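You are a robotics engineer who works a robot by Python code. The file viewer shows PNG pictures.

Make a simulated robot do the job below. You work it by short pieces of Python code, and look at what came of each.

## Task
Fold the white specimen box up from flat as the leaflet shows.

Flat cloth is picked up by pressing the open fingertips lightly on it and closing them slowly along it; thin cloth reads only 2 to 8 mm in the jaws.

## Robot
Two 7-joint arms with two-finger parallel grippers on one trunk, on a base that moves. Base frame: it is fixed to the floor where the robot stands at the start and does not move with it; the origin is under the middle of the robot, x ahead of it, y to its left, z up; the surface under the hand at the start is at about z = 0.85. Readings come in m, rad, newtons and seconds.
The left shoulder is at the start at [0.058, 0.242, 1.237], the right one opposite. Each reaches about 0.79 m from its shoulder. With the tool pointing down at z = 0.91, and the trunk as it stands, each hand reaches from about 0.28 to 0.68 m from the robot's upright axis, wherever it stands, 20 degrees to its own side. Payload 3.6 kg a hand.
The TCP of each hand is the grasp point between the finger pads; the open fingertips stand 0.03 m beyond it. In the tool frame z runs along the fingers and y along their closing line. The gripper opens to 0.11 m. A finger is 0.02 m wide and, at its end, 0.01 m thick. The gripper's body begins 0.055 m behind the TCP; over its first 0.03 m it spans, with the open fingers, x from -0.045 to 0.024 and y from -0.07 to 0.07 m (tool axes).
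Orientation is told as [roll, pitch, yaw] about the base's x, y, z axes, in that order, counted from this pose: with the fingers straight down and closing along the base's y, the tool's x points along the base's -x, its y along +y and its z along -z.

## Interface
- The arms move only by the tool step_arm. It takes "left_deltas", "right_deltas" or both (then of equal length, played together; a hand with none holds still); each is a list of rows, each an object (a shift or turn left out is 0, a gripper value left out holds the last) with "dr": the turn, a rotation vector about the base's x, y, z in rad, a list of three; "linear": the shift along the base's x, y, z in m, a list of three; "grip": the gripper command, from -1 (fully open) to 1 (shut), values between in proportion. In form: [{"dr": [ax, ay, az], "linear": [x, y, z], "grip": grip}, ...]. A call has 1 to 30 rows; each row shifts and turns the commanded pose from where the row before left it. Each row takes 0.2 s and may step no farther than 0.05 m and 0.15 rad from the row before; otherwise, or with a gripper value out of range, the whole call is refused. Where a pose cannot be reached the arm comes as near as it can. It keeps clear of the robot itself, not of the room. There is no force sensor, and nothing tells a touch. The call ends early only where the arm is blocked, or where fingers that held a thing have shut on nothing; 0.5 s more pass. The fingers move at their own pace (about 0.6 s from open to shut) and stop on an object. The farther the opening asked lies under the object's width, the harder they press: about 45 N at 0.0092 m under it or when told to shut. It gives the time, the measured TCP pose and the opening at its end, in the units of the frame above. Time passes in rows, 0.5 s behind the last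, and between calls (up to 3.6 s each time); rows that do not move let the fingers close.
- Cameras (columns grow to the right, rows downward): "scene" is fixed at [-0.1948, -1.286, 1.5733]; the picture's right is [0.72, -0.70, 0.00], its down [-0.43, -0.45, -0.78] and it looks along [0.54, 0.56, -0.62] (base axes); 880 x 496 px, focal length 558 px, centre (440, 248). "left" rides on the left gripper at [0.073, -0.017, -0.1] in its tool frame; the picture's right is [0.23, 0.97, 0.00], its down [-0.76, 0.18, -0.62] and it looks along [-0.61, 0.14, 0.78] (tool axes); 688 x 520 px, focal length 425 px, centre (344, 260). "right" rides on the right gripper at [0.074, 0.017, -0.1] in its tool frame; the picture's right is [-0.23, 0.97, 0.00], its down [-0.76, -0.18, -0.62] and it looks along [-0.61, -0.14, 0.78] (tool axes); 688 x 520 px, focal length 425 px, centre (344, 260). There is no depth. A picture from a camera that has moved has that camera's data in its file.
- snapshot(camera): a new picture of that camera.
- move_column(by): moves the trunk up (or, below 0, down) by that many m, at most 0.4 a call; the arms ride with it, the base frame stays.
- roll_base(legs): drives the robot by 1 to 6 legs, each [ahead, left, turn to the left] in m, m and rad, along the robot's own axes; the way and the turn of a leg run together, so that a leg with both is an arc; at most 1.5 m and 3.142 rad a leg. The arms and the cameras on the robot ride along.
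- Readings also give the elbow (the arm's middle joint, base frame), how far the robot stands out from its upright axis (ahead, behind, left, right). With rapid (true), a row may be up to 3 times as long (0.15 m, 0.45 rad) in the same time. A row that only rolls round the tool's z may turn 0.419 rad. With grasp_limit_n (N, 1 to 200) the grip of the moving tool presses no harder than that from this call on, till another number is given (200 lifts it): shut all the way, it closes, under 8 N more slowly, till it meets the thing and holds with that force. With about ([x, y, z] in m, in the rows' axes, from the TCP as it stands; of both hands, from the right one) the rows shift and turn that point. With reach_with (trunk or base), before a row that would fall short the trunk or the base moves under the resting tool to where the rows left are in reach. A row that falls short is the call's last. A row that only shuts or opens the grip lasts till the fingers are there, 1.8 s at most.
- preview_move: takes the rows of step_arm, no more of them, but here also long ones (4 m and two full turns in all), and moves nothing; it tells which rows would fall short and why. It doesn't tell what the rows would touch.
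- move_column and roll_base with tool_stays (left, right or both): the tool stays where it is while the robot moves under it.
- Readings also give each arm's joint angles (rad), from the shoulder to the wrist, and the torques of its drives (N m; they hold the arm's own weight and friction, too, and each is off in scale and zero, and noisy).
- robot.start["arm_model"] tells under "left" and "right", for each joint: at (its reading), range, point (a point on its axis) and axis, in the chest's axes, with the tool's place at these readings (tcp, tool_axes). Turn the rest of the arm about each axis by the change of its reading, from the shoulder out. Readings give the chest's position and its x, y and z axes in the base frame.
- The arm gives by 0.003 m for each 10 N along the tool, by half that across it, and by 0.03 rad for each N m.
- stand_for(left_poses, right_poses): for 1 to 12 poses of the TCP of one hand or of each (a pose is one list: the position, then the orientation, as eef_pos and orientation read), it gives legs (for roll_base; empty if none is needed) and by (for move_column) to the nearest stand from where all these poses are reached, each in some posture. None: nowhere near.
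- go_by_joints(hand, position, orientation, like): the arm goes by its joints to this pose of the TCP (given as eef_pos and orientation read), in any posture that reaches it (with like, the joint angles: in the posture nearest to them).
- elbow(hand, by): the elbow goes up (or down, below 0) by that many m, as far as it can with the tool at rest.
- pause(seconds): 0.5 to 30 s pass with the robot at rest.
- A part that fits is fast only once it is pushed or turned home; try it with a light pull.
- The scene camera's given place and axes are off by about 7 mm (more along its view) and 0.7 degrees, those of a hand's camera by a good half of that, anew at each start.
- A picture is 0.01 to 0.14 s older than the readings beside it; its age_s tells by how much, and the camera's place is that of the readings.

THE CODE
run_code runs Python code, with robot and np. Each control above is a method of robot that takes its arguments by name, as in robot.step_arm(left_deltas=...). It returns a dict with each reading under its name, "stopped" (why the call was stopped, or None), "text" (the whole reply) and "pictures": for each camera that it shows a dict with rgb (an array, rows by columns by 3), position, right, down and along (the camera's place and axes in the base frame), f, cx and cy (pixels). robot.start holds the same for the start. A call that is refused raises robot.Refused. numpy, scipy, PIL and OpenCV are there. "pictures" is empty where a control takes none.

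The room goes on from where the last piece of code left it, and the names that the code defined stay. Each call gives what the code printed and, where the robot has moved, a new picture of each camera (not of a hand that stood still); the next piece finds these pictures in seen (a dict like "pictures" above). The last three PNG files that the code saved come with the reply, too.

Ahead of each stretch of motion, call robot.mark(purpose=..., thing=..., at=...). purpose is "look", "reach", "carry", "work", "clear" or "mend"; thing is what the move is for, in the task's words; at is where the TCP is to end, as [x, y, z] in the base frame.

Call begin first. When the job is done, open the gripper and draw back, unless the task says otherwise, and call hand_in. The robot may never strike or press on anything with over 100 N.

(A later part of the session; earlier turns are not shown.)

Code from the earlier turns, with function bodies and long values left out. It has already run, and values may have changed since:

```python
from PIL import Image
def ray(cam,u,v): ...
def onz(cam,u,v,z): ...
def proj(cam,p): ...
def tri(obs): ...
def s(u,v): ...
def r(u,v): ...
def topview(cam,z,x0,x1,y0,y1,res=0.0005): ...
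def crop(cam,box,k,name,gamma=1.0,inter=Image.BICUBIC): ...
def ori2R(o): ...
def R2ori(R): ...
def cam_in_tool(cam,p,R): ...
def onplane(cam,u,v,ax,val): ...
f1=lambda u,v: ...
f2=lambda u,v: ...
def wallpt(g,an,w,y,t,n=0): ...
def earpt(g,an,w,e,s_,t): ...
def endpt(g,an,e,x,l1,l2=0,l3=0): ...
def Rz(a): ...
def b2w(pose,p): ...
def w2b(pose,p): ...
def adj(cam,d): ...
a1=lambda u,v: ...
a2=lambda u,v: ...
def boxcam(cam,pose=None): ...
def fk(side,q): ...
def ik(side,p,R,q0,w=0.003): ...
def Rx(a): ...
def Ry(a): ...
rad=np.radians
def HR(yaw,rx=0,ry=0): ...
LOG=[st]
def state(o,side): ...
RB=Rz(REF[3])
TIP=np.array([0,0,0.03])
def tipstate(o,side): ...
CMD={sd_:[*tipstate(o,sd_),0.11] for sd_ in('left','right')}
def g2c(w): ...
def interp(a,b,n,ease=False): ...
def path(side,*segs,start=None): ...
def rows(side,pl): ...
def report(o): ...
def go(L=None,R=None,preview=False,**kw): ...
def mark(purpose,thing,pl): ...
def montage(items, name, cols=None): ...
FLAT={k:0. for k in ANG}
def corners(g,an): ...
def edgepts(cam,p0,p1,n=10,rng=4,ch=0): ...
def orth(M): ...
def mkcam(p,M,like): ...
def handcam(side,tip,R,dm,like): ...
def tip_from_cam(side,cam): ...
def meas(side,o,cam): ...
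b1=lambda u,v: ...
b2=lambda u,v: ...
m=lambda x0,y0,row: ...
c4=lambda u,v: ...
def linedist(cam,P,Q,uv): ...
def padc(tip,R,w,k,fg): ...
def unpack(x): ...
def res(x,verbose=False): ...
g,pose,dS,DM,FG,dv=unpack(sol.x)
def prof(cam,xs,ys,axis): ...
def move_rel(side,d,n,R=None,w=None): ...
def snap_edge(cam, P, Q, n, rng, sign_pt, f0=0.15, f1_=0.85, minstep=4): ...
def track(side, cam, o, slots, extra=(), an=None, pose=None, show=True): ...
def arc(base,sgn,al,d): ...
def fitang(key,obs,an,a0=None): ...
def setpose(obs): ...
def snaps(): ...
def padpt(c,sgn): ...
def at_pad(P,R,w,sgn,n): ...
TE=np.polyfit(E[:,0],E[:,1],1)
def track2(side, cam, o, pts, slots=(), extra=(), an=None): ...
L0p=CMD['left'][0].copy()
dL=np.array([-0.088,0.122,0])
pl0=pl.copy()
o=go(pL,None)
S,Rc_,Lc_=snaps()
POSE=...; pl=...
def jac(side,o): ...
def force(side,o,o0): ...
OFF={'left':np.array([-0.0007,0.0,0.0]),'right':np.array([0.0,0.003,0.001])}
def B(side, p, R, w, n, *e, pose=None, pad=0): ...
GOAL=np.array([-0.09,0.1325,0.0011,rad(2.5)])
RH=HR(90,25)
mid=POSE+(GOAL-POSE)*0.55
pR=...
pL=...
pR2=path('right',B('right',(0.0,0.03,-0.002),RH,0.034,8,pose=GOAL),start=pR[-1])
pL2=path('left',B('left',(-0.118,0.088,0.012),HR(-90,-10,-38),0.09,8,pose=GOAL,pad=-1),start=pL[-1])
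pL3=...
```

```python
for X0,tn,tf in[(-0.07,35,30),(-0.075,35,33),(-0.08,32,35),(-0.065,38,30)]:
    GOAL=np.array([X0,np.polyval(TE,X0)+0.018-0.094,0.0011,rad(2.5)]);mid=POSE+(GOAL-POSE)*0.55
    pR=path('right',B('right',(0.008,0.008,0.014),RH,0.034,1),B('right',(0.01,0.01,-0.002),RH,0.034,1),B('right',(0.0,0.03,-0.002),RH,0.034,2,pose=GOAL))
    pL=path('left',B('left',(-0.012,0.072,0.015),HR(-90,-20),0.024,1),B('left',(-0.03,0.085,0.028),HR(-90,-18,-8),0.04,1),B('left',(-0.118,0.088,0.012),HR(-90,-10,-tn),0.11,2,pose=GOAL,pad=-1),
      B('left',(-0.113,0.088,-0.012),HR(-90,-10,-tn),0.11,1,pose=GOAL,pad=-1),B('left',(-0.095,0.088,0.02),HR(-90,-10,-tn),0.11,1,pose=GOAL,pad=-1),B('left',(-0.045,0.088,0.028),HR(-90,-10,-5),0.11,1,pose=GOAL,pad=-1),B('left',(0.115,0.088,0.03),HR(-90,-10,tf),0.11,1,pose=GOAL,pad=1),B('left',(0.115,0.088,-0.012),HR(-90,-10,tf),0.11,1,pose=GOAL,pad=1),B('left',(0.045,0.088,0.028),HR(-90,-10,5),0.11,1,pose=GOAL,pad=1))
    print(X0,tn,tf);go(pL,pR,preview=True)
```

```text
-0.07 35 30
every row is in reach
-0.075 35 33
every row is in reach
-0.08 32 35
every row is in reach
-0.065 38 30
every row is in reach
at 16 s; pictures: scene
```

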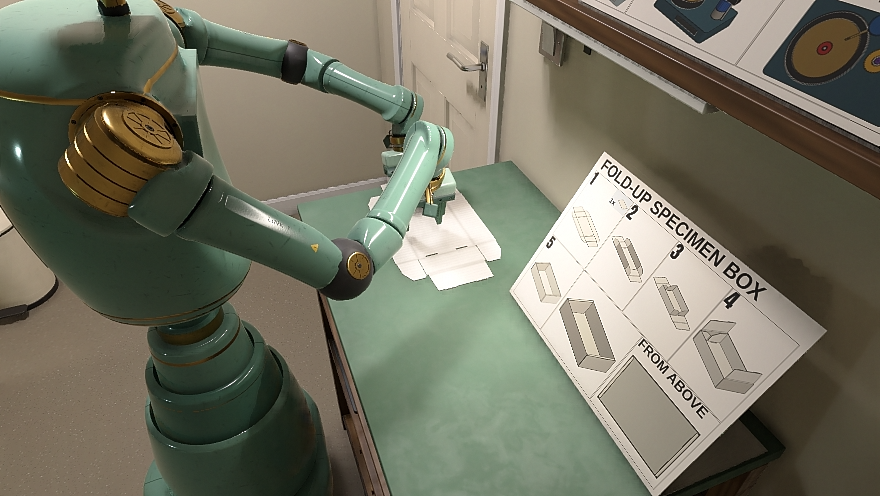

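```python
X0=-0.076;GOAL=np.array([X0,np.polyval(TE,X0)+0.018-0.094,0.0011,rad(2.5)]);mid=POSE+(GOAL-POSE)*0.55
pR=path('right',B('right',(0.008,0.008,0.014),RH,0.034,3),B('right',(0.01,0.01,-0.002),RH,0.034,2),B('right',(0.004,0.02,-0.002),RH,0.034,10,pose=mid))
pL=path('left',B('left',(-0.012,0.072,0.015),HR(-90,-20),0.024,2),B('left',(-0.03,0.085,0.028),HR(-90,-18,-8),0.04,3),B('left',(-0.055,0.09,0.04),HR(-90,-12,-22),0.09,10,pose=mid))
mark('carry','white specimen box',pR)
o=go(pL,pR);print(force('right',o,LOG[2]))
```

```text
t 19.7 stopped None
left tip [-105.   170.7   44.3] err [-0.8  0.5  3.2] roterr deg [-0.28  0.28 -0.13] open 0.0902 q [ 1.09  0.95 -1.44  2.24  1.17 -1.44  0.2 ] tq [9.13, 2.88, 5.14, 3.42, -0.33, 0.02, 0.09]
right tip [-42.9  98.8   5.7] err [ 0.2 -0.9  7.6] roterr deg [ 0.29 -0.46 -0.18] open 0.0336 q [ 0.83 -0.06 -0.83  1.25  1.34 -1.78 -0.22] tq [7.76, -6.7, -0.43, 1.56, 0.45, 0.17, 0.03]
[  2.9 -10.4  15.4]
at 20 s; pictures: scene, right, left
```

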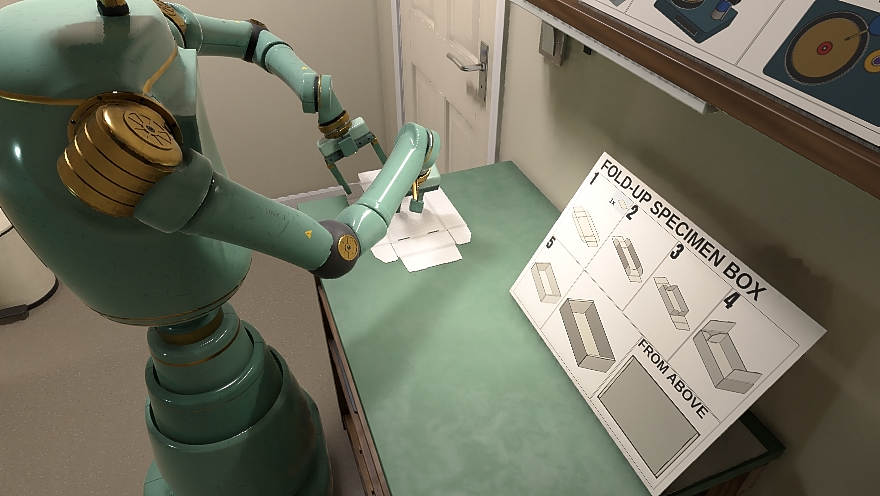

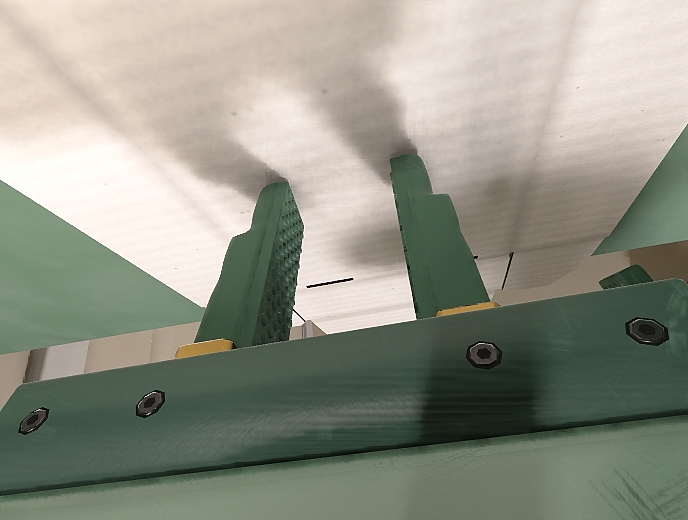

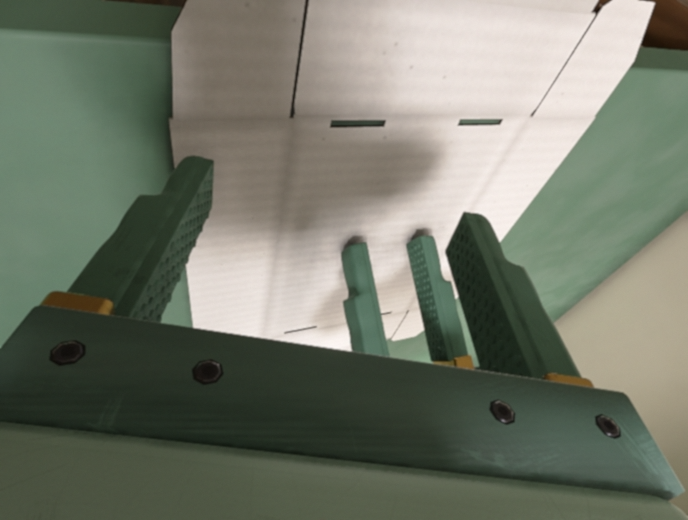

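```python
S,Rc_,Lc_=seen['scene'],seen['right'],seen['left']
POSE,pl,Rl,cl=track2('left',Lc_,o,{'sm1NB':(331,124),'sm1FB':(502,122)},['NB','FB'],[('wcFA','wcFB',0.5,0.9),('wcNA','wcNB',0.1,0.3)])
print('R in box',w2b(POSE,meas('right',o,Rc_)[0]))
print([onplane(cl,*uv,2,-0.0015) for uv in[(10,31),(160,39),(645,69),(685,71)]])
print([b2w(POSE,onplane(cl,*uv,2,-0.0015)) for uv in[(10,31),(160,39),(645,69),(685,71)]])
print(onplane(cl,660,48,1,0.128))
crop(Lc_,(0,0,688,130),2.4,'f1.png',0.6)
```

```text
rough [-0.0456  0.0889] 2.857687016307836
left rms 0.74 n 42 tip in box [-53.9  83.9  41.8] cmd-tip [-50.3  86.2  -0.7] meas-tip [-50.6  86.8   2. ] rot vs cmd [-0.2   0.38 -2.96]
   pads [[-10.1, 92.9, 56.5], [-11.7, 74.1, 60.2], [-95.8, 93.6, 22.5], [-97.5, 74.8, 26.3]]
pose [-0.0465  0.0896] 2.84538133561199
R in box [0.0055 0.009  0.0057]
[array([-0.1468,  0.1221, -0.0015]), array([-0.1079,  0.1222, -0.0015]), array([ 0.1192,  0.1208, -0.0015]), array([ 0.1509,  0.1208, -0.0015])]
[array([-0.1992,  0.2043, -0.0004]), array([-0.1603,  0.2063, -0.0004]), array([ 0.0666,  0.2161, -0.0004]), array([ 0.0982,  0.2177, -0.0004])]
[ 0.1307  0.128  -0.0094]
at 20 s; pictures: f1.png
```

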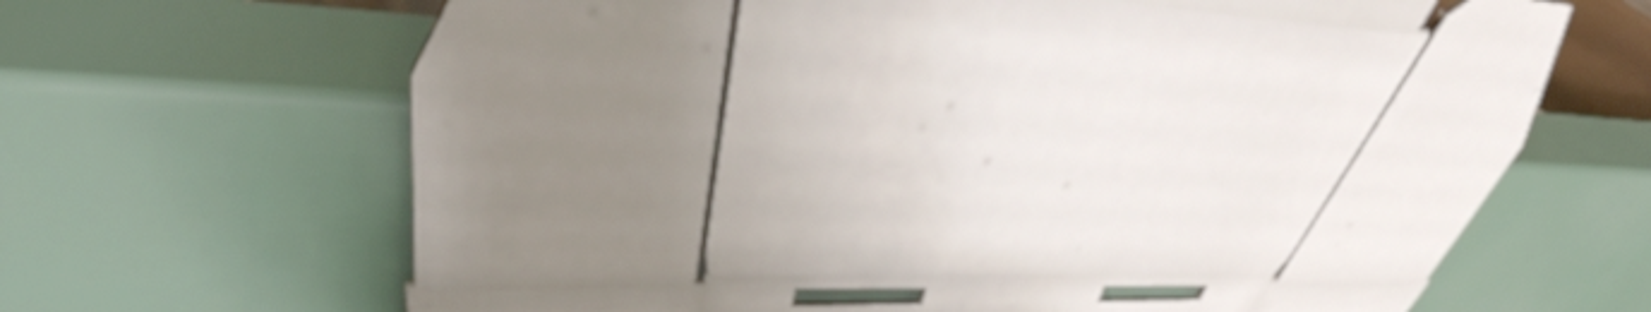

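```python
d=Rz(POSE[3])@np.array([-0.027,0.05,0]);GOAL=POSE+np.r_[d,0];print(GOAL)
OFF['left']=np.array([-0.0006,0.0005,0.0028])
pR=path('right',(CMD['right'][0]+d,None,None,8),(CMD['right'][0]+d*0.94,None,None,1))
pL=path('left',B('left',(-0.116,0.089,0.012),HR(-90,-10,-35),0.11,9,pose=GOAL,pad=-1))
mark('carry','white specimen box',pR)
o=go(pL,pR);print(force('right',o,LOG[2]));POSE=GOAL.copy()
```

```text
[-0.0759  0.1382  0.0011  0.0497]
t 22.6 stopped None
left tip [-152.   223.4   42.6] err [-1.3  0.3  0.8] roterr deg [ 0.04  0.06 -0.38] open 0.1096 q [ 0.87  1.19 -1.49  2.48  0.64 -1.36  0.32] tq [5.91, 5.1, 3.91, 3.99, -0.53, -0.05, 0.07]
right tip [-70.8 148.3   7.1] err [-0.  3.  9.] roterr deg [ 0.74 -0.28  0.  ] open 0.0336 q [ 0.81 -0.15 -0.88  1.24  1.26 -1.74 -0.15] tq [7.97, -4.17, 0.14, 1.19, -0.17, -0.73, -0.05]
[ 3.7 -4.7 13.6]
at 23 s; pictures: scene, right, left
```

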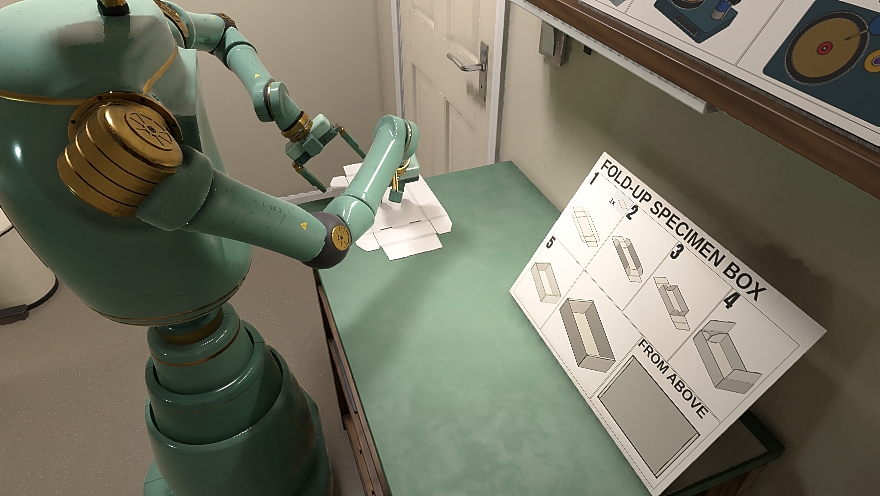

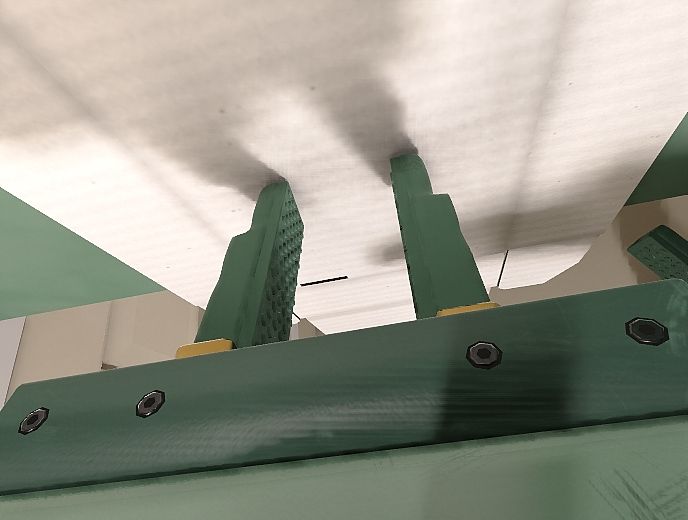

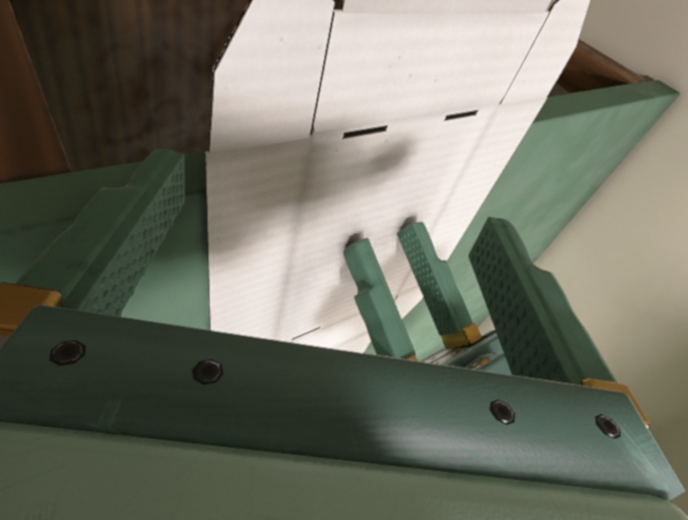

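```python
S,Rc_,Lc_=seen['scene'],seen['right'],seen['left']
POSE,pl,Rl,cl=track2('left',Lc_,o,{'sm1NB':(344,135),'sm1FB':(476,113)},['NB','FB'],[('wcFA','wcFB',0.5,0.9),('wcNA','wcNB',0.1,0.9)])
print('R in box',w2b(POSE,meas('right',o,Rc_)[0]))
print([onplane(cl,*uv,2,-0.0015) for uv in[(5,231),(195,192),(540,120),(670,94)]])
print(onplane(cl,5,183,1,0.074),onplane(cl,560,96,1,0.074))
print('cmd pad in box',w2b(POSE,padpt(CMD['left'],-1)))
```

```text
rough [-0.0738  0.1351] 2.1291428526320613
left rms 1.2 n 43 tip in box [-73.8  91.9  41.4] cmd-tip [-76.9 131.2   0.4] meas-tip [-77.9 132.    1.7] rot vs cmd [ 0.05  0.26 -3.21]
   pads [[-26.6, 100.9, 71.5], [-28.6, 82.1, 74.2], [-118.3, 101.6, 7.9], [-120.4, 82.7, 10.6]]
pose [-0.0734  0.1357] 2.8356169903916353
R in box [0.0031 0.0118 0.0057]
[array([-0.1756,  0.0754, -0.0015]), array([-0.1125,  0.0751, -0.0015]), array([ 0.1194,  0.0753, -0.0015]), array([ 0.3147,  0.0742, -0.0015])]
[-0.1728  0.074  -0.0275] [ 0.1738  0.074  -0.0241]
cmd pad in box [-0.1178  0.091   0.0092]
at 23 s; pictures: none, as the robot has not moved
```

```python
OFF['left']=np.array([-0.0008,0.0007,0.001])
def wall_tip(al,r=0.033): return(0.0611+r*np.cos(rad(al))+0.0015*np.sin(rad(al)),r*np.sin(rad(al))-0.0015*np.cos(rad(al)))
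def WP(sx,xz,y,th,n,w=0.11): return B('left',(sx*xz[0],y,xz[1]),HR(-90,-10,sx*th),w,n,pad=sx)
def wallpath(sx,th):
    return[WP(sx,(0.107,-0.009),0.090,th,2),WP(sx,(0.0995,-0.012),0.090,th,1),WP(sx,(0.0985,-0.004),0.090,th,1),WP(sx,(0.0965,0.004),0.090,th,1),WP(sx,(0.0925,0.011),0.089,th,1),WP(sx,(0.0875,0.019),0.086,th,1),
           WP(sx,wall_tip(55),0.083,th,1),WP(sx,wall_tip(70),0.08,30,1),WP(sx,wall_tip(85),0.08,23,1),WP(sx,wall_tip(100),0.08,16,1)]
pL=path('left',*wallpath(-1,35),WP(-1,wall_tip(112),0.08,9,1))
go(pL,preview=True)
mark('work','white specimen box: near long wall',pL)
o=go(pL);S,Rc_,Lc_=snaps();Image.fromarray(Rc_['rgb']).save('f1.png')
```

```text
every row is in reach
t 25.5 stopped None
left tip [-75.9 216.1  41.5] err [-3.5  1.   1.6] roterr deg [-0.34  0.64 -0.21] open 0.1096 q [ 1.22  0.95 -1.44  1.98  1.6  -1.45 -0.08] tq [12.17, 3.61, 7.39, 1.91, -0.6, 0.33, 0.1]
right tip [-70.6 148.4   7.1] err [0.2 3.  9. ] roterr deg [ 0.74 -0.23 -0.14] open 0.0336 q [ 0.81 -0.15 -0.88  1.24  1.26 -1.74 -0.15] tq [8.47, -4.48, 0.09, 0.87, -0.24, -0.87, -0.11]
at 25 s; pictures: scene, left, f1.png
```

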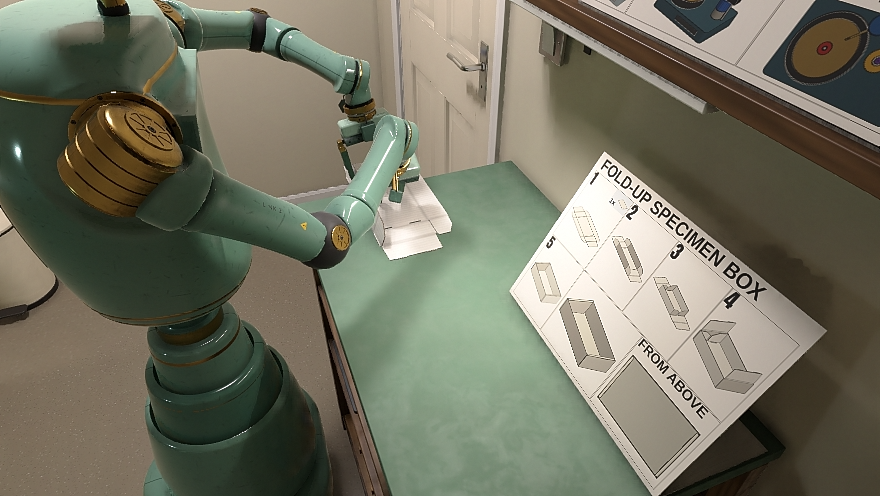

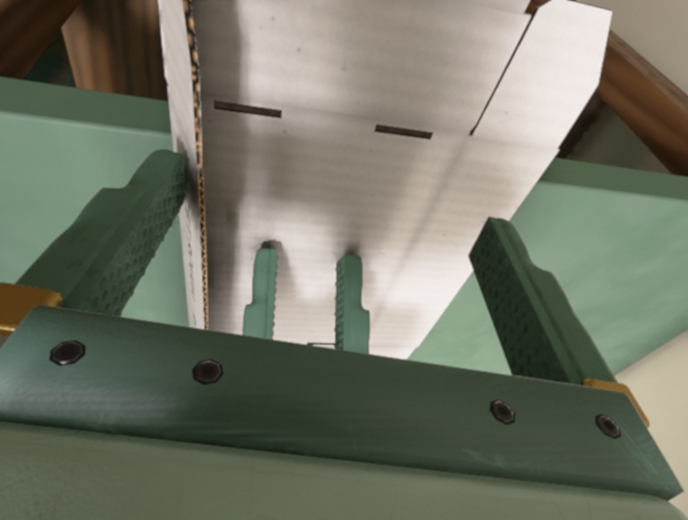

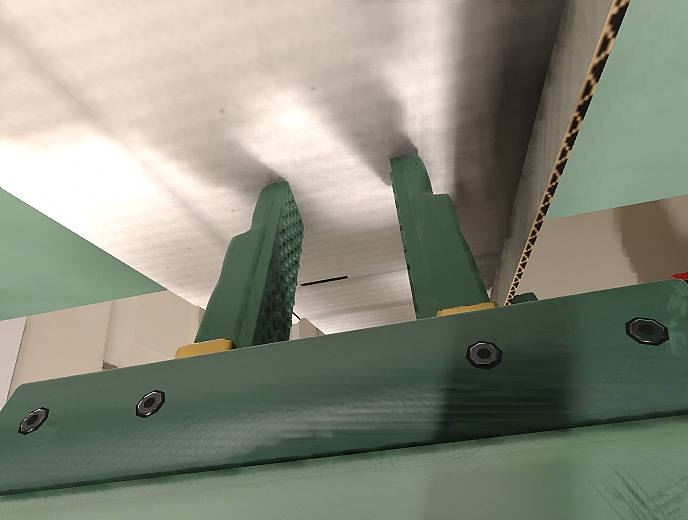

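```python
AN=dict(FLAT);AN['wN']=rad(108)
POSE,pl,Rl,cl=track2('left',Lc_,o,{'sm1NB':(215,104),'sm1FB':(431,135)},['NB','FB'],[('wcFA','wcFB',0.8,0.95),('wcFA','wcFB',0.1,0.45)])
def rcam(side,o,cam,pose=None):
    pose=POSE if pose is None else pose
    pm,Rm=meas(side,o,cam);return handcam(side,w2b(pose,pm),Rz(-pose[3])@Rm,DM[side],cam)
cr=rcam('right',o,Rc_)
print(fitang(['wN'],[(cl,('wcNA','wcNB'),np.array([(204,200),(208,320)]))],AN),fitang(['wN'],[(cr,('wcNA','wcNB'),np.array([(614,2),(506,302)]))],AN),force('left',o,LOG[2]))
pL=path('left',WP(-1,wall_tip(121),0.08,5,1),WP(-1,wall_tip(121),0.08,5,1),WP(-1,(0.066,0.04),0.08,3,3))
o=go(pL);S,Rc_,Lc_=snaps();Image.fromarray(Rc_['rgb']).save('f1.png')
```

```text
rough [-0.0742  0.1357] 2.7425331955043744
left rms 0.7 n 44 tip in box [ 2.6 79.4 39.3] cmd-tip [-75.  135.7   0.6] meas-tip [-78.3 136.    2.3] rot vs cmd [-0.31  0.82 -3.02]
   pads [[58.2, 88.7, 45.1], [57.7, 69.8, 48.4], [-52.3, 88.9, 29.2], [-52.8, 70.1, 32.6]]
pose [-0.0744  0.136 ] 2.794877865495447
(array([110.6]), np.float64(0.01)) (array([110.8]), np.float64(0.21)) [-3.1 -1.   2. ]
t 26.7 stopped None
left tip [-90.3 215.6  44.1] err [-1.7  1.   1.1] roterr deg [-0.09 -0.22 -0.03] open 0.1096 q [ 1.24  0.95 -1.45  1.97  1.72 -1.51 -0.07] tq [12.01, 2.85, 6.4, 1.66, -0.06, 0.13, 0.09]
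right tip [-70.6 148.4   7.1] err [0.2 3.  9. ] roterr deg [ 0.74 -0.23 -0.14] open 0.0336 q [ 0.81 -0.15 -0.88  1.24  1.26 -1.74 -0.15] tq [8.05, -4.29, -0.09, 0.86, -0.2, -0.94, -0.14]
at 27 s; pictures: scene, left, f1.png
```

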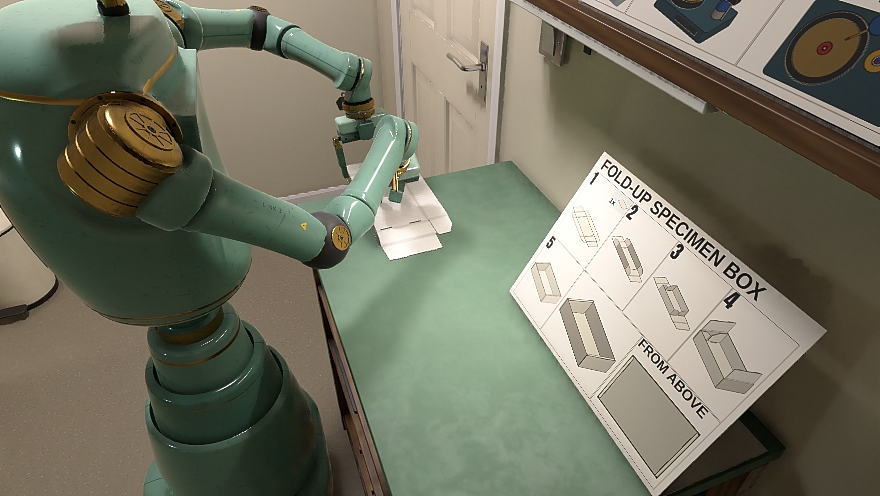

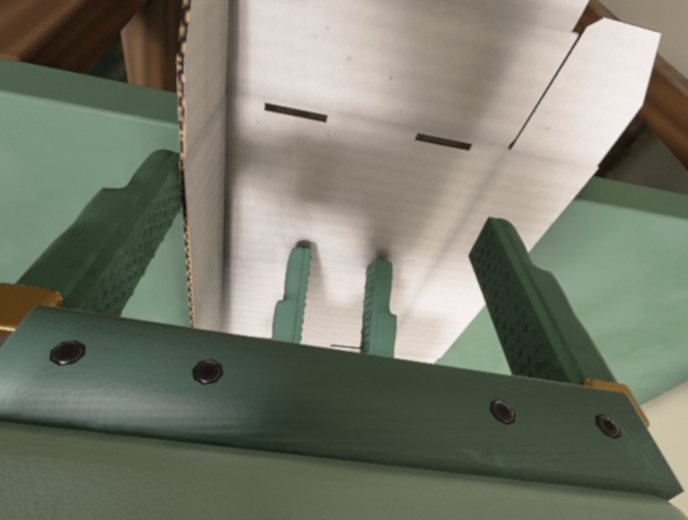

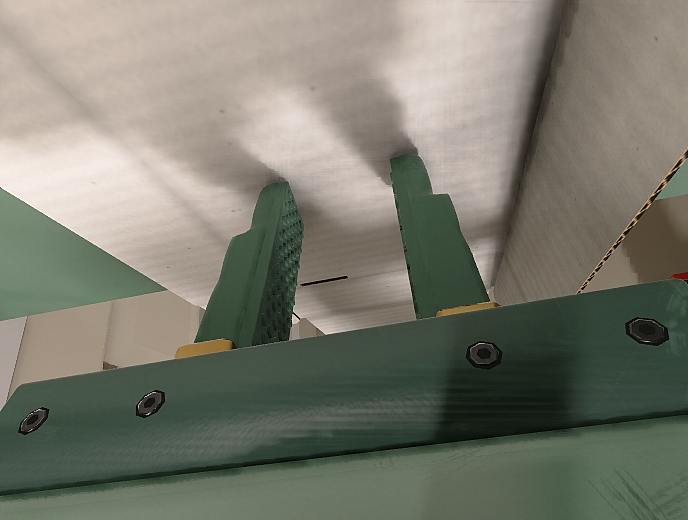

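```python
POSE,pl,Rl,cl=track2('left',Lc_,o,{'sm1NB':(265,106),'sm1FB':(470,147)},['NB','FB'],[('wcFA','wcFB',0.8,0.95),('wcFA','wcFB',0.1,0.4)])
cr=rcam('right',o,Rc_)
print(fitang(['wN'],[(cl,('wcNA','wcNB'),np.array([(187.5,200),(195,320)]))],AN),fitang(['wN'],[(cr,('wcNA','wcNB'),np.array([(686,152),(577,292)]))],AN),force('left',o,LOG[2]))
crop(Lc_,(130,120,250,260),8,'f1.png',0.7)
```

```text
rough [-0.0741  0.1357] 2.4470768043220144
left rms 0.89 n 44 tip in box [-12.6  80.6  42.5] cmd-tip [-76.  134.1   0.5] meas-tip [-77.5 135.    1.3] rot vs cmd [-0.11 -0.07 -2.71]
   pads [[43.3, 90.1, 43.3], [43.1, 71.2, 46.6], [-68.2, 89.9, 37.3], [-68.4, 71.0, 40.7]]
pose [-0.0737  0.1357] 2.6609280965854007
(array([84.4]), np.float64(0.15)) (array([82.9]), np.float64(0.2)) [-0.9 -1.2  2.8]
at 27 s; pictures: f1.png
```

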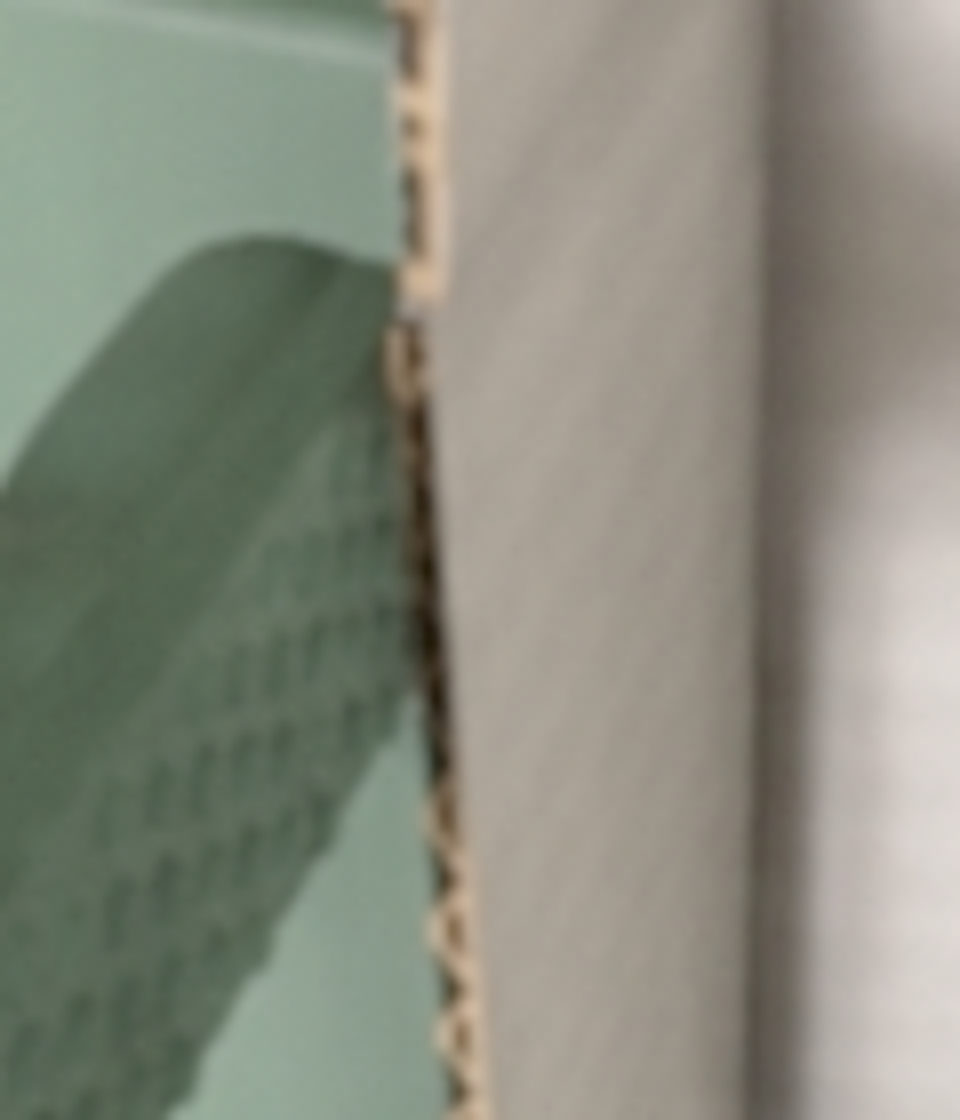

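```python
pL=path('left',WP(-1,wall_tip(100,0.037),0.077,3,1),WP(-1,wall_tip(117,0.035),0.076,3,1),WP(-1,wall_tip(128,0.034),0.076,2,1),WP(-1,wall_tip(136,0.034),0.076,1,1),WP(-1,wall_tip(136,0.034),0.076,1,1),
        WP(-1,wall_tip(115,0.039),0.078,0,1),WP(-1,wall_tip(95,0.044),0.08,-1,1),WP(-1,(0.066,0.056),0.08,-3,1))
pR=path('right',(None,None,0.016,1))
o=go(pL,pR);S,Rc_,Lc_=snaps()
```

```text
t 28.8 stopped None
left tip [-90.1 215.   54.3] err [-2.4  0.6  1.1] roterr deg [-0.27 -0.02  0.21] open 0.1096 q [ 1.29  0.91 -1.45  1.88  1.9  -1.6  -0.1 ] tq [12.41, 3.03, 6.18, 1.94, 0.2, 0.04, 0.12]
right tip [-71.7 148.6   6.9] err [-1.   3.2  8.8] roterr deg [ 0.73 -0.12 -0.09] open 0.0161 q [ 0.8  -0.15 -0.88  1.24  1.27 -1.74 -0.14] tq [9.2, -2.56, 0.63, 0.97, -0.64, -0.68, -0.09]
at 29 s; pictures: scene, right, left
```

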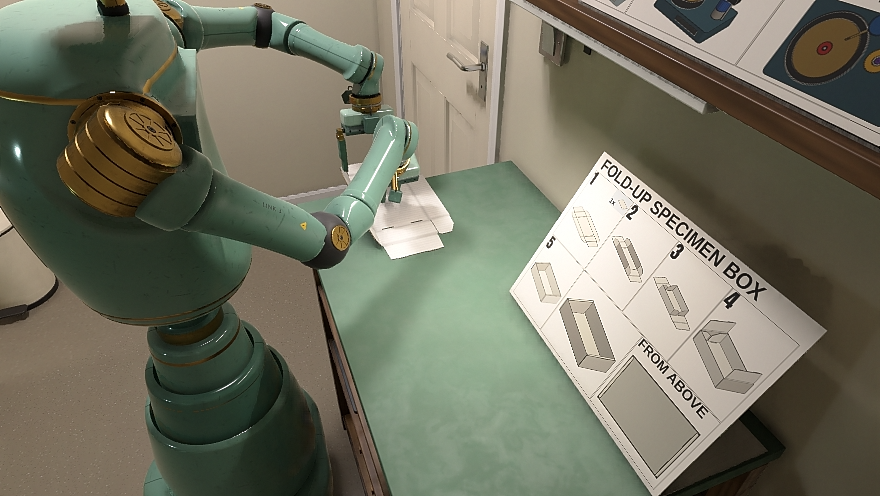

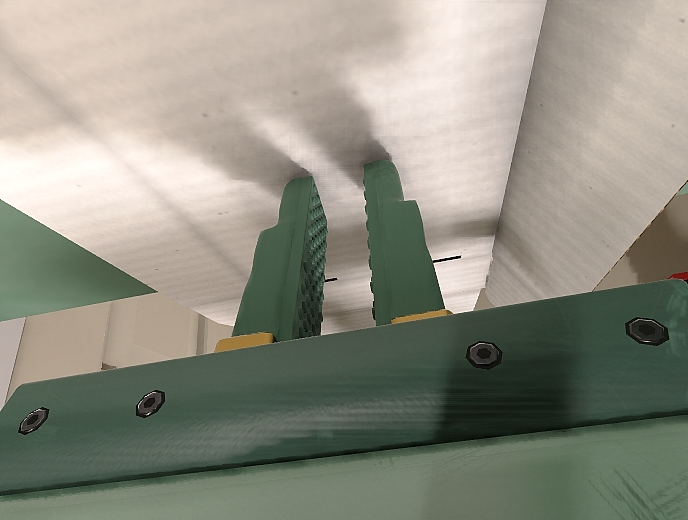

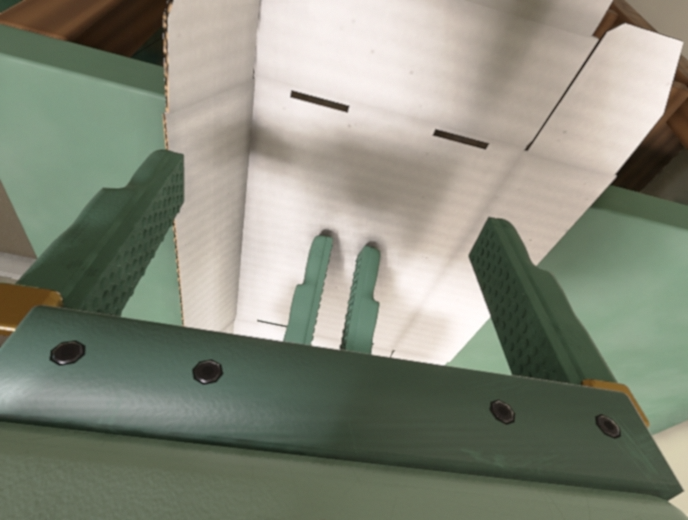

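```python
POSE,pl,Rl,cl=track2('left',Lc_,o,{'sm1NB':(291,94),'sm1FB':(488,146)},['NB','FB'],[('wcFA','wcFB',0.8,0.95),('wcFA','wcFB',0.1,0.35)])
cr=rcam('right',o,Rc_)
print(fitang(['wN'],[(cl,('wcNA','wcNB'),np.array([(176,230),(185,320)]))],AN),fitang(['wN'],[(cr,('wcNA','wcNB'),np.array([(686,181),(592,290)]))],AN),force('left',o,LOG[2]))
print('R in box',w2b(POSE,meas('right',o,Rc_)[0]))
L9=robot.snapshot(camera='left')['pictures']['left']
print(np.abs(L9['rgb'].astype(int)-Lc_['rgb']).max(2)[220:320,160:200].max())
montage([(Lc_,(130,210,250,280),8,.8),(L9,(130,210,250,280),8,.8)],'f1.png')
```

```text
rough [-0.0689  0.1349] 2.6266723113988837
left rms 0.98 n 44 tip in box [-16.3  80.5  53. ] cmd-tip [-71.4 133.9   0.2] meas-tip [-72.9 134.3   1.7] rot vs cmd [-0.29  0.03 -2.18]
   pads [[39.3, 90.3, 47.9], [39.6, 71.4, 51.3], [-72.2, 89.4, 53.8], [-71.9, 70.5, 57.2]]
pose [-0.0695  0.135 ] 2.422938230802643
(array([63.5]), np.float64(0.47)) (array([63.9]), np.float64(0.06)) [ 0.9 -1.7  1.2]
R in box [-0.0014  0.0134  0.0055]
26
at 29 s; pictures: f1.png
```

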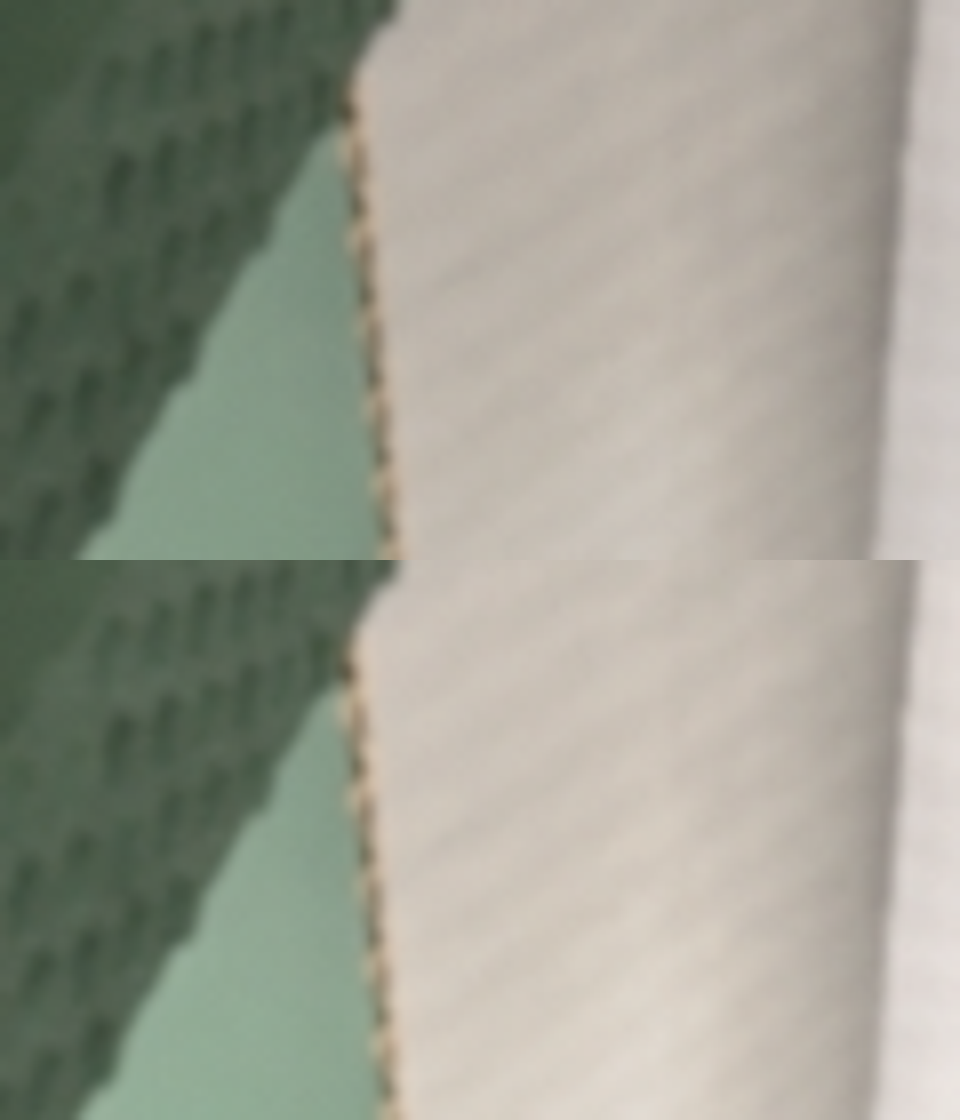

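```python
AN['wN']=rad(63.7)
pr,Rr,cr=track('right',Rc_,o,[],[('wcFA','wcFB',0.55,0.8)],an=AN)
crop(Lc_,(290,215,400,285),12,'f1.png',0.8)
print(w2b(POSE,CMD['right'][0]))
```

```text
right rms 0.13 n 6 tip in box [-1.8 13.4  5. ] cmd-tip [-69.  132.   -6.9] meas-tip [-69.6 135.    1.7] rot vs cmd [ 0.71 -0.19 -2.62]
   pads [[-10.9, 5.0, 0.3], [-10.8, 22.3, 8.7], [7.3, 5.0, 0.4], [7.3, 22.2, 8.7]]
[-0.0008  0.0104 -0.003 ]
at 29 s; pictures: f1.png
```

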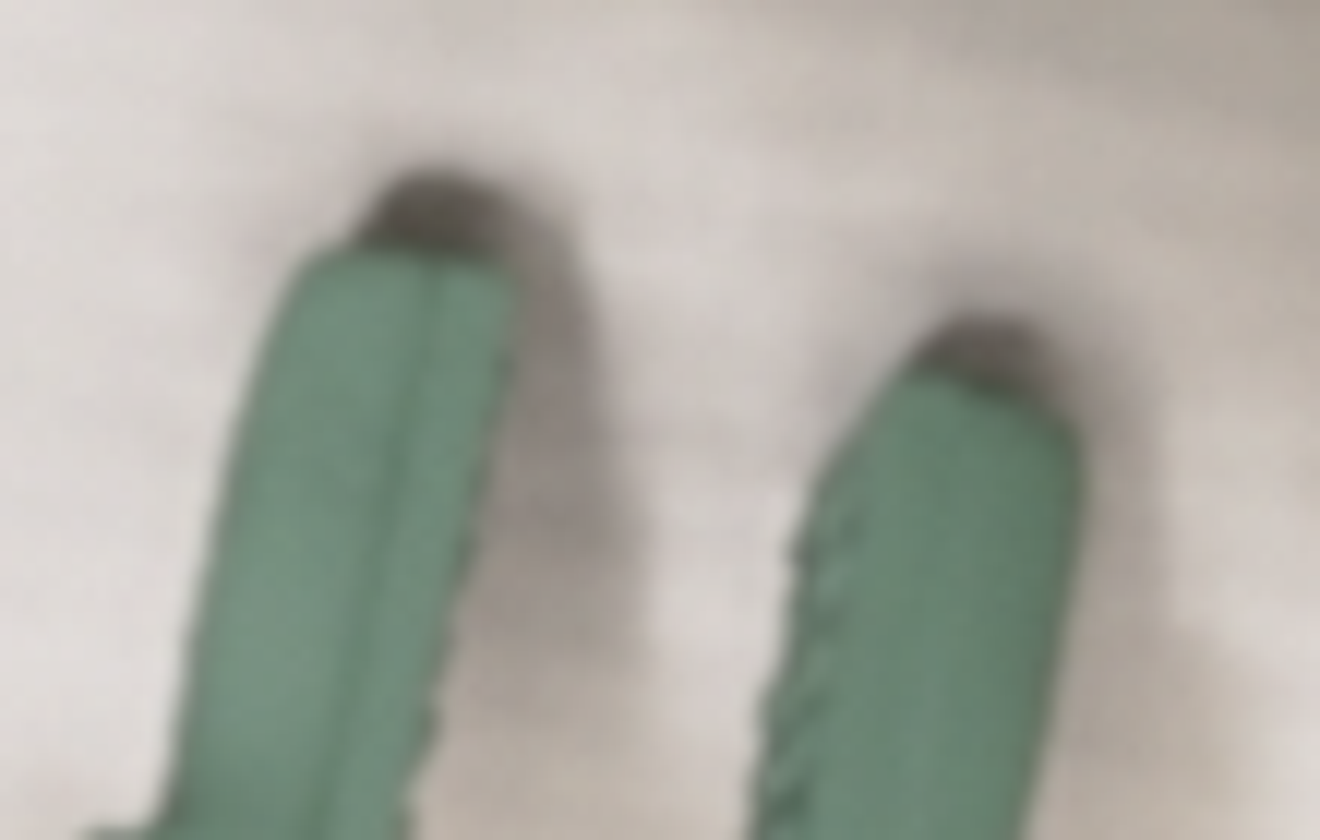

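```python
OFF['left']=np.array([-0.0014,0.0005,0.0009])
r0=CMD['right'][0].copy()
pR=path('right',(r0+[0.0013,0,0.010],None,None,1),(None,None,None,1),(r0+[0.0013,0,0.0095],None,0.0,1),(r0+[0.0013,0,-0.0005],None,None,2))
pL=path('left',WP(-1,(0.080,0.053),0.072,2,1),WP(-1,(0.089,0.047),0.068,5,1),WP(-1,(0.089,0.039),0.066,7,1),WP(-1,(0.084,0.034),0.065,8,1),WP(-1,wall_tip(70,0.036),0.065,8,1),
        *[WP(-1,wall_tip(al,0.035),0.065,th,1) for al,th in[(88,7),(106,6),(123,5),(138,4),(151,3),(163,3)]])
mark('work','white specimen box: near long wall',pL)
o=go(pL,pR);S,Rc_,Lc_=snaps();print(force('left',o,LOG[-2]))
```

```text
t 31.6 stopped None
left tip [-49.4 200.1  21.4] err [-5.4 -0.5  6.7] roterr deg [-0.11  1.98 -0.28] open 0.1096 q [ 1.23  0.79 -1.45  1.71  1.77 -1.52 -0.18] tq [12.66, 1.75, 5.57, -0.78, -2.17, 0.84, 0.03]
right tip [-68.9 147.2   6.1] err [0.6 1.9 8.5] roterr deg [ 0.52 -0.55 -0.35] open 0.0001 q [ 0.8  -0.16 -0.86  1.23  1.25 -1.74 -0.16] tq [6.18, -4.87, -0.64, 0.9, 0.33, -0.76, 0.01]
[-14.5   3.7  13.9]
at 32 s; pictures: scene, right, left
```

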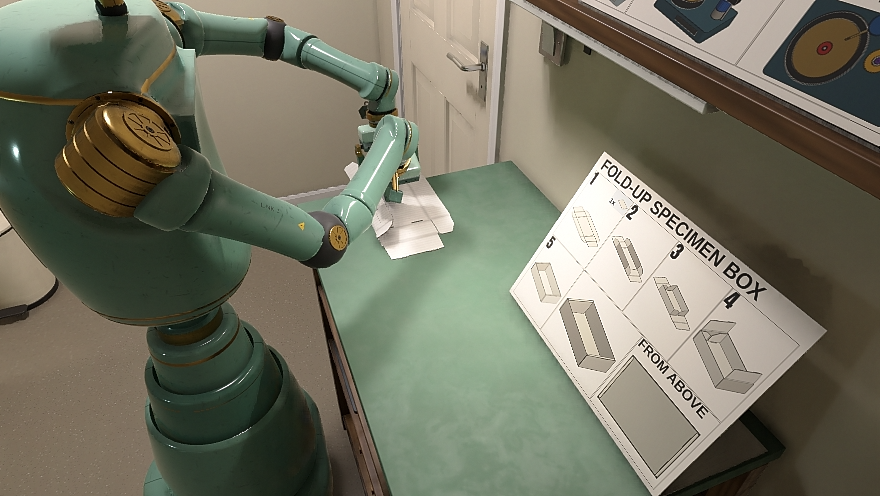

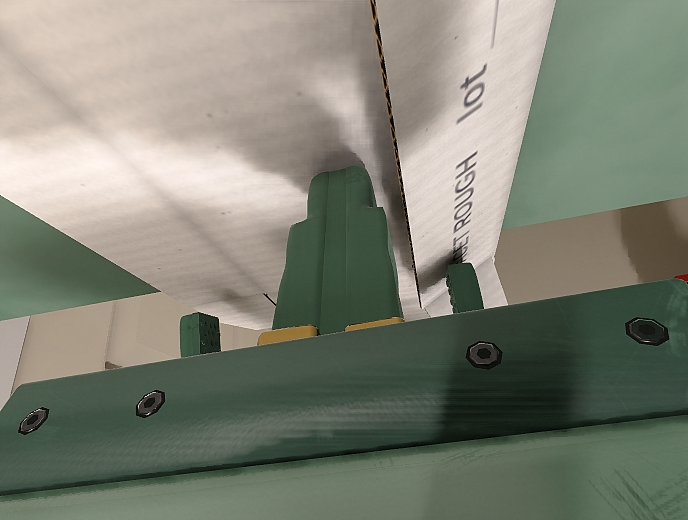

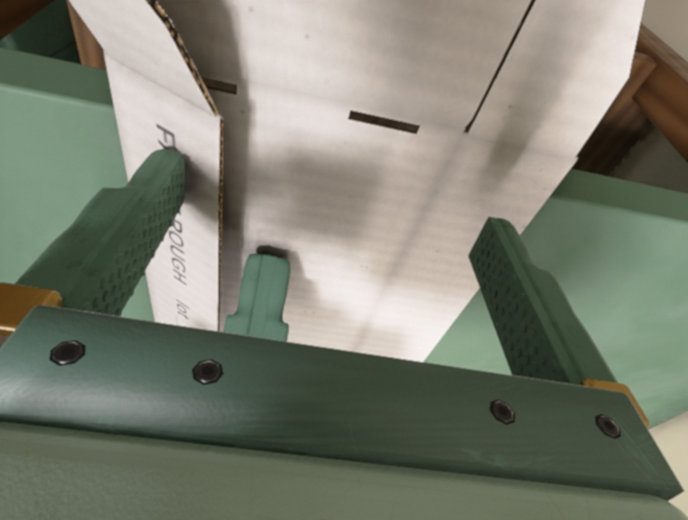

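```python
POSE,pl,Rl,cl=track2('left',Lc_,o,{'sm0FB':(350,115),'sm1FB':(419,129),'wcFB':(578,158)},['FB'],[('wcFA','wcFB',0.8,0.95),('wcFA','wcFB',0.15,0.35)])
cr=rcam('right',o,Rc_);a_=dict(AN);a_['wN']=rad(146);a_['eNB']=-0.5
print(fitang(['wN','eNB'],[(cl,('wcNA','wcNB'),np.array([(224.5,130),(223,320)])),(cl,('e0NB','e1NB'),np.array([(220,113),(176,30)]))],a_),fitang(['wN'],[(cr,('wcNA','wcNB'),np.array([(369,0),(418,305)]))],a_))
crop(S,(340,150,460,270),9,'f1.png',1.5)
pL=path('left',*[WP(-1,wall_tip(al,r_),0.066,th,1) for al,r_,th in[(148,0.035,3),(130,0.036,2),(112,0.039,1),(95,0.043,0),(80,0.047,-2)]],WP(-1,(0.068,0.058),0.07,-4,1))
o=go(pL);S,Rc_,Lc_=snaps();Image.fromarray(Rc_['rgb']).save('f2.png');crop(S,(340,150,460,270),9,'f3.png',1.5)
```

```text
rough [-0.0678  0.1352] 2.4244148136862136
left rms 0.81 n 28 tip in box [22.  63.7 19.3] cmd-tip [-66.  136.9  -4.5] meas-tip [-70.8 136.4   2. ] rot vs cmd [ 0.02  1.99 -2.58]
   pads [[77.9, 72.9, 18.1], [77.8, 54.0, 21.4], [-33.7, 73.2, 16.1], [-33.8, 54.3, 19.4]]
pose [-0.0682  0.1356] 2.359719169605316
(array([152.5, -27. ]), np.float64(0.49)) (array([151.9]), np.float64(1.18))
t 35.5 stopped None
left tip [-84.5 203.9  56.3] err [-1.7 -0.6  1.9] roterr deg [-0.11  0.06  0.21] open 0.1096 q [ 1.31  0.86 -1.46  1.84  1.93 -1.62 -0.08] tq [12.7, 2.4, 6.02, 1.67, 0.17, 0.06, 0.11]
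right tip [-68.5 147.4   6.2] err [1.  2.  8.6] roterr deg [ 0.68 -0.28 -0.22] open 0.0001 q [ 0.8  -0.16 -0.86  1.23  1.25 -1.75 -0.16] tq [7.06, -4.1, -0.25, 0.72, -0.3, -0.62, -0.03]
at 35 s; pictures: scene, left, f1.png, f2.png, f3.png
```

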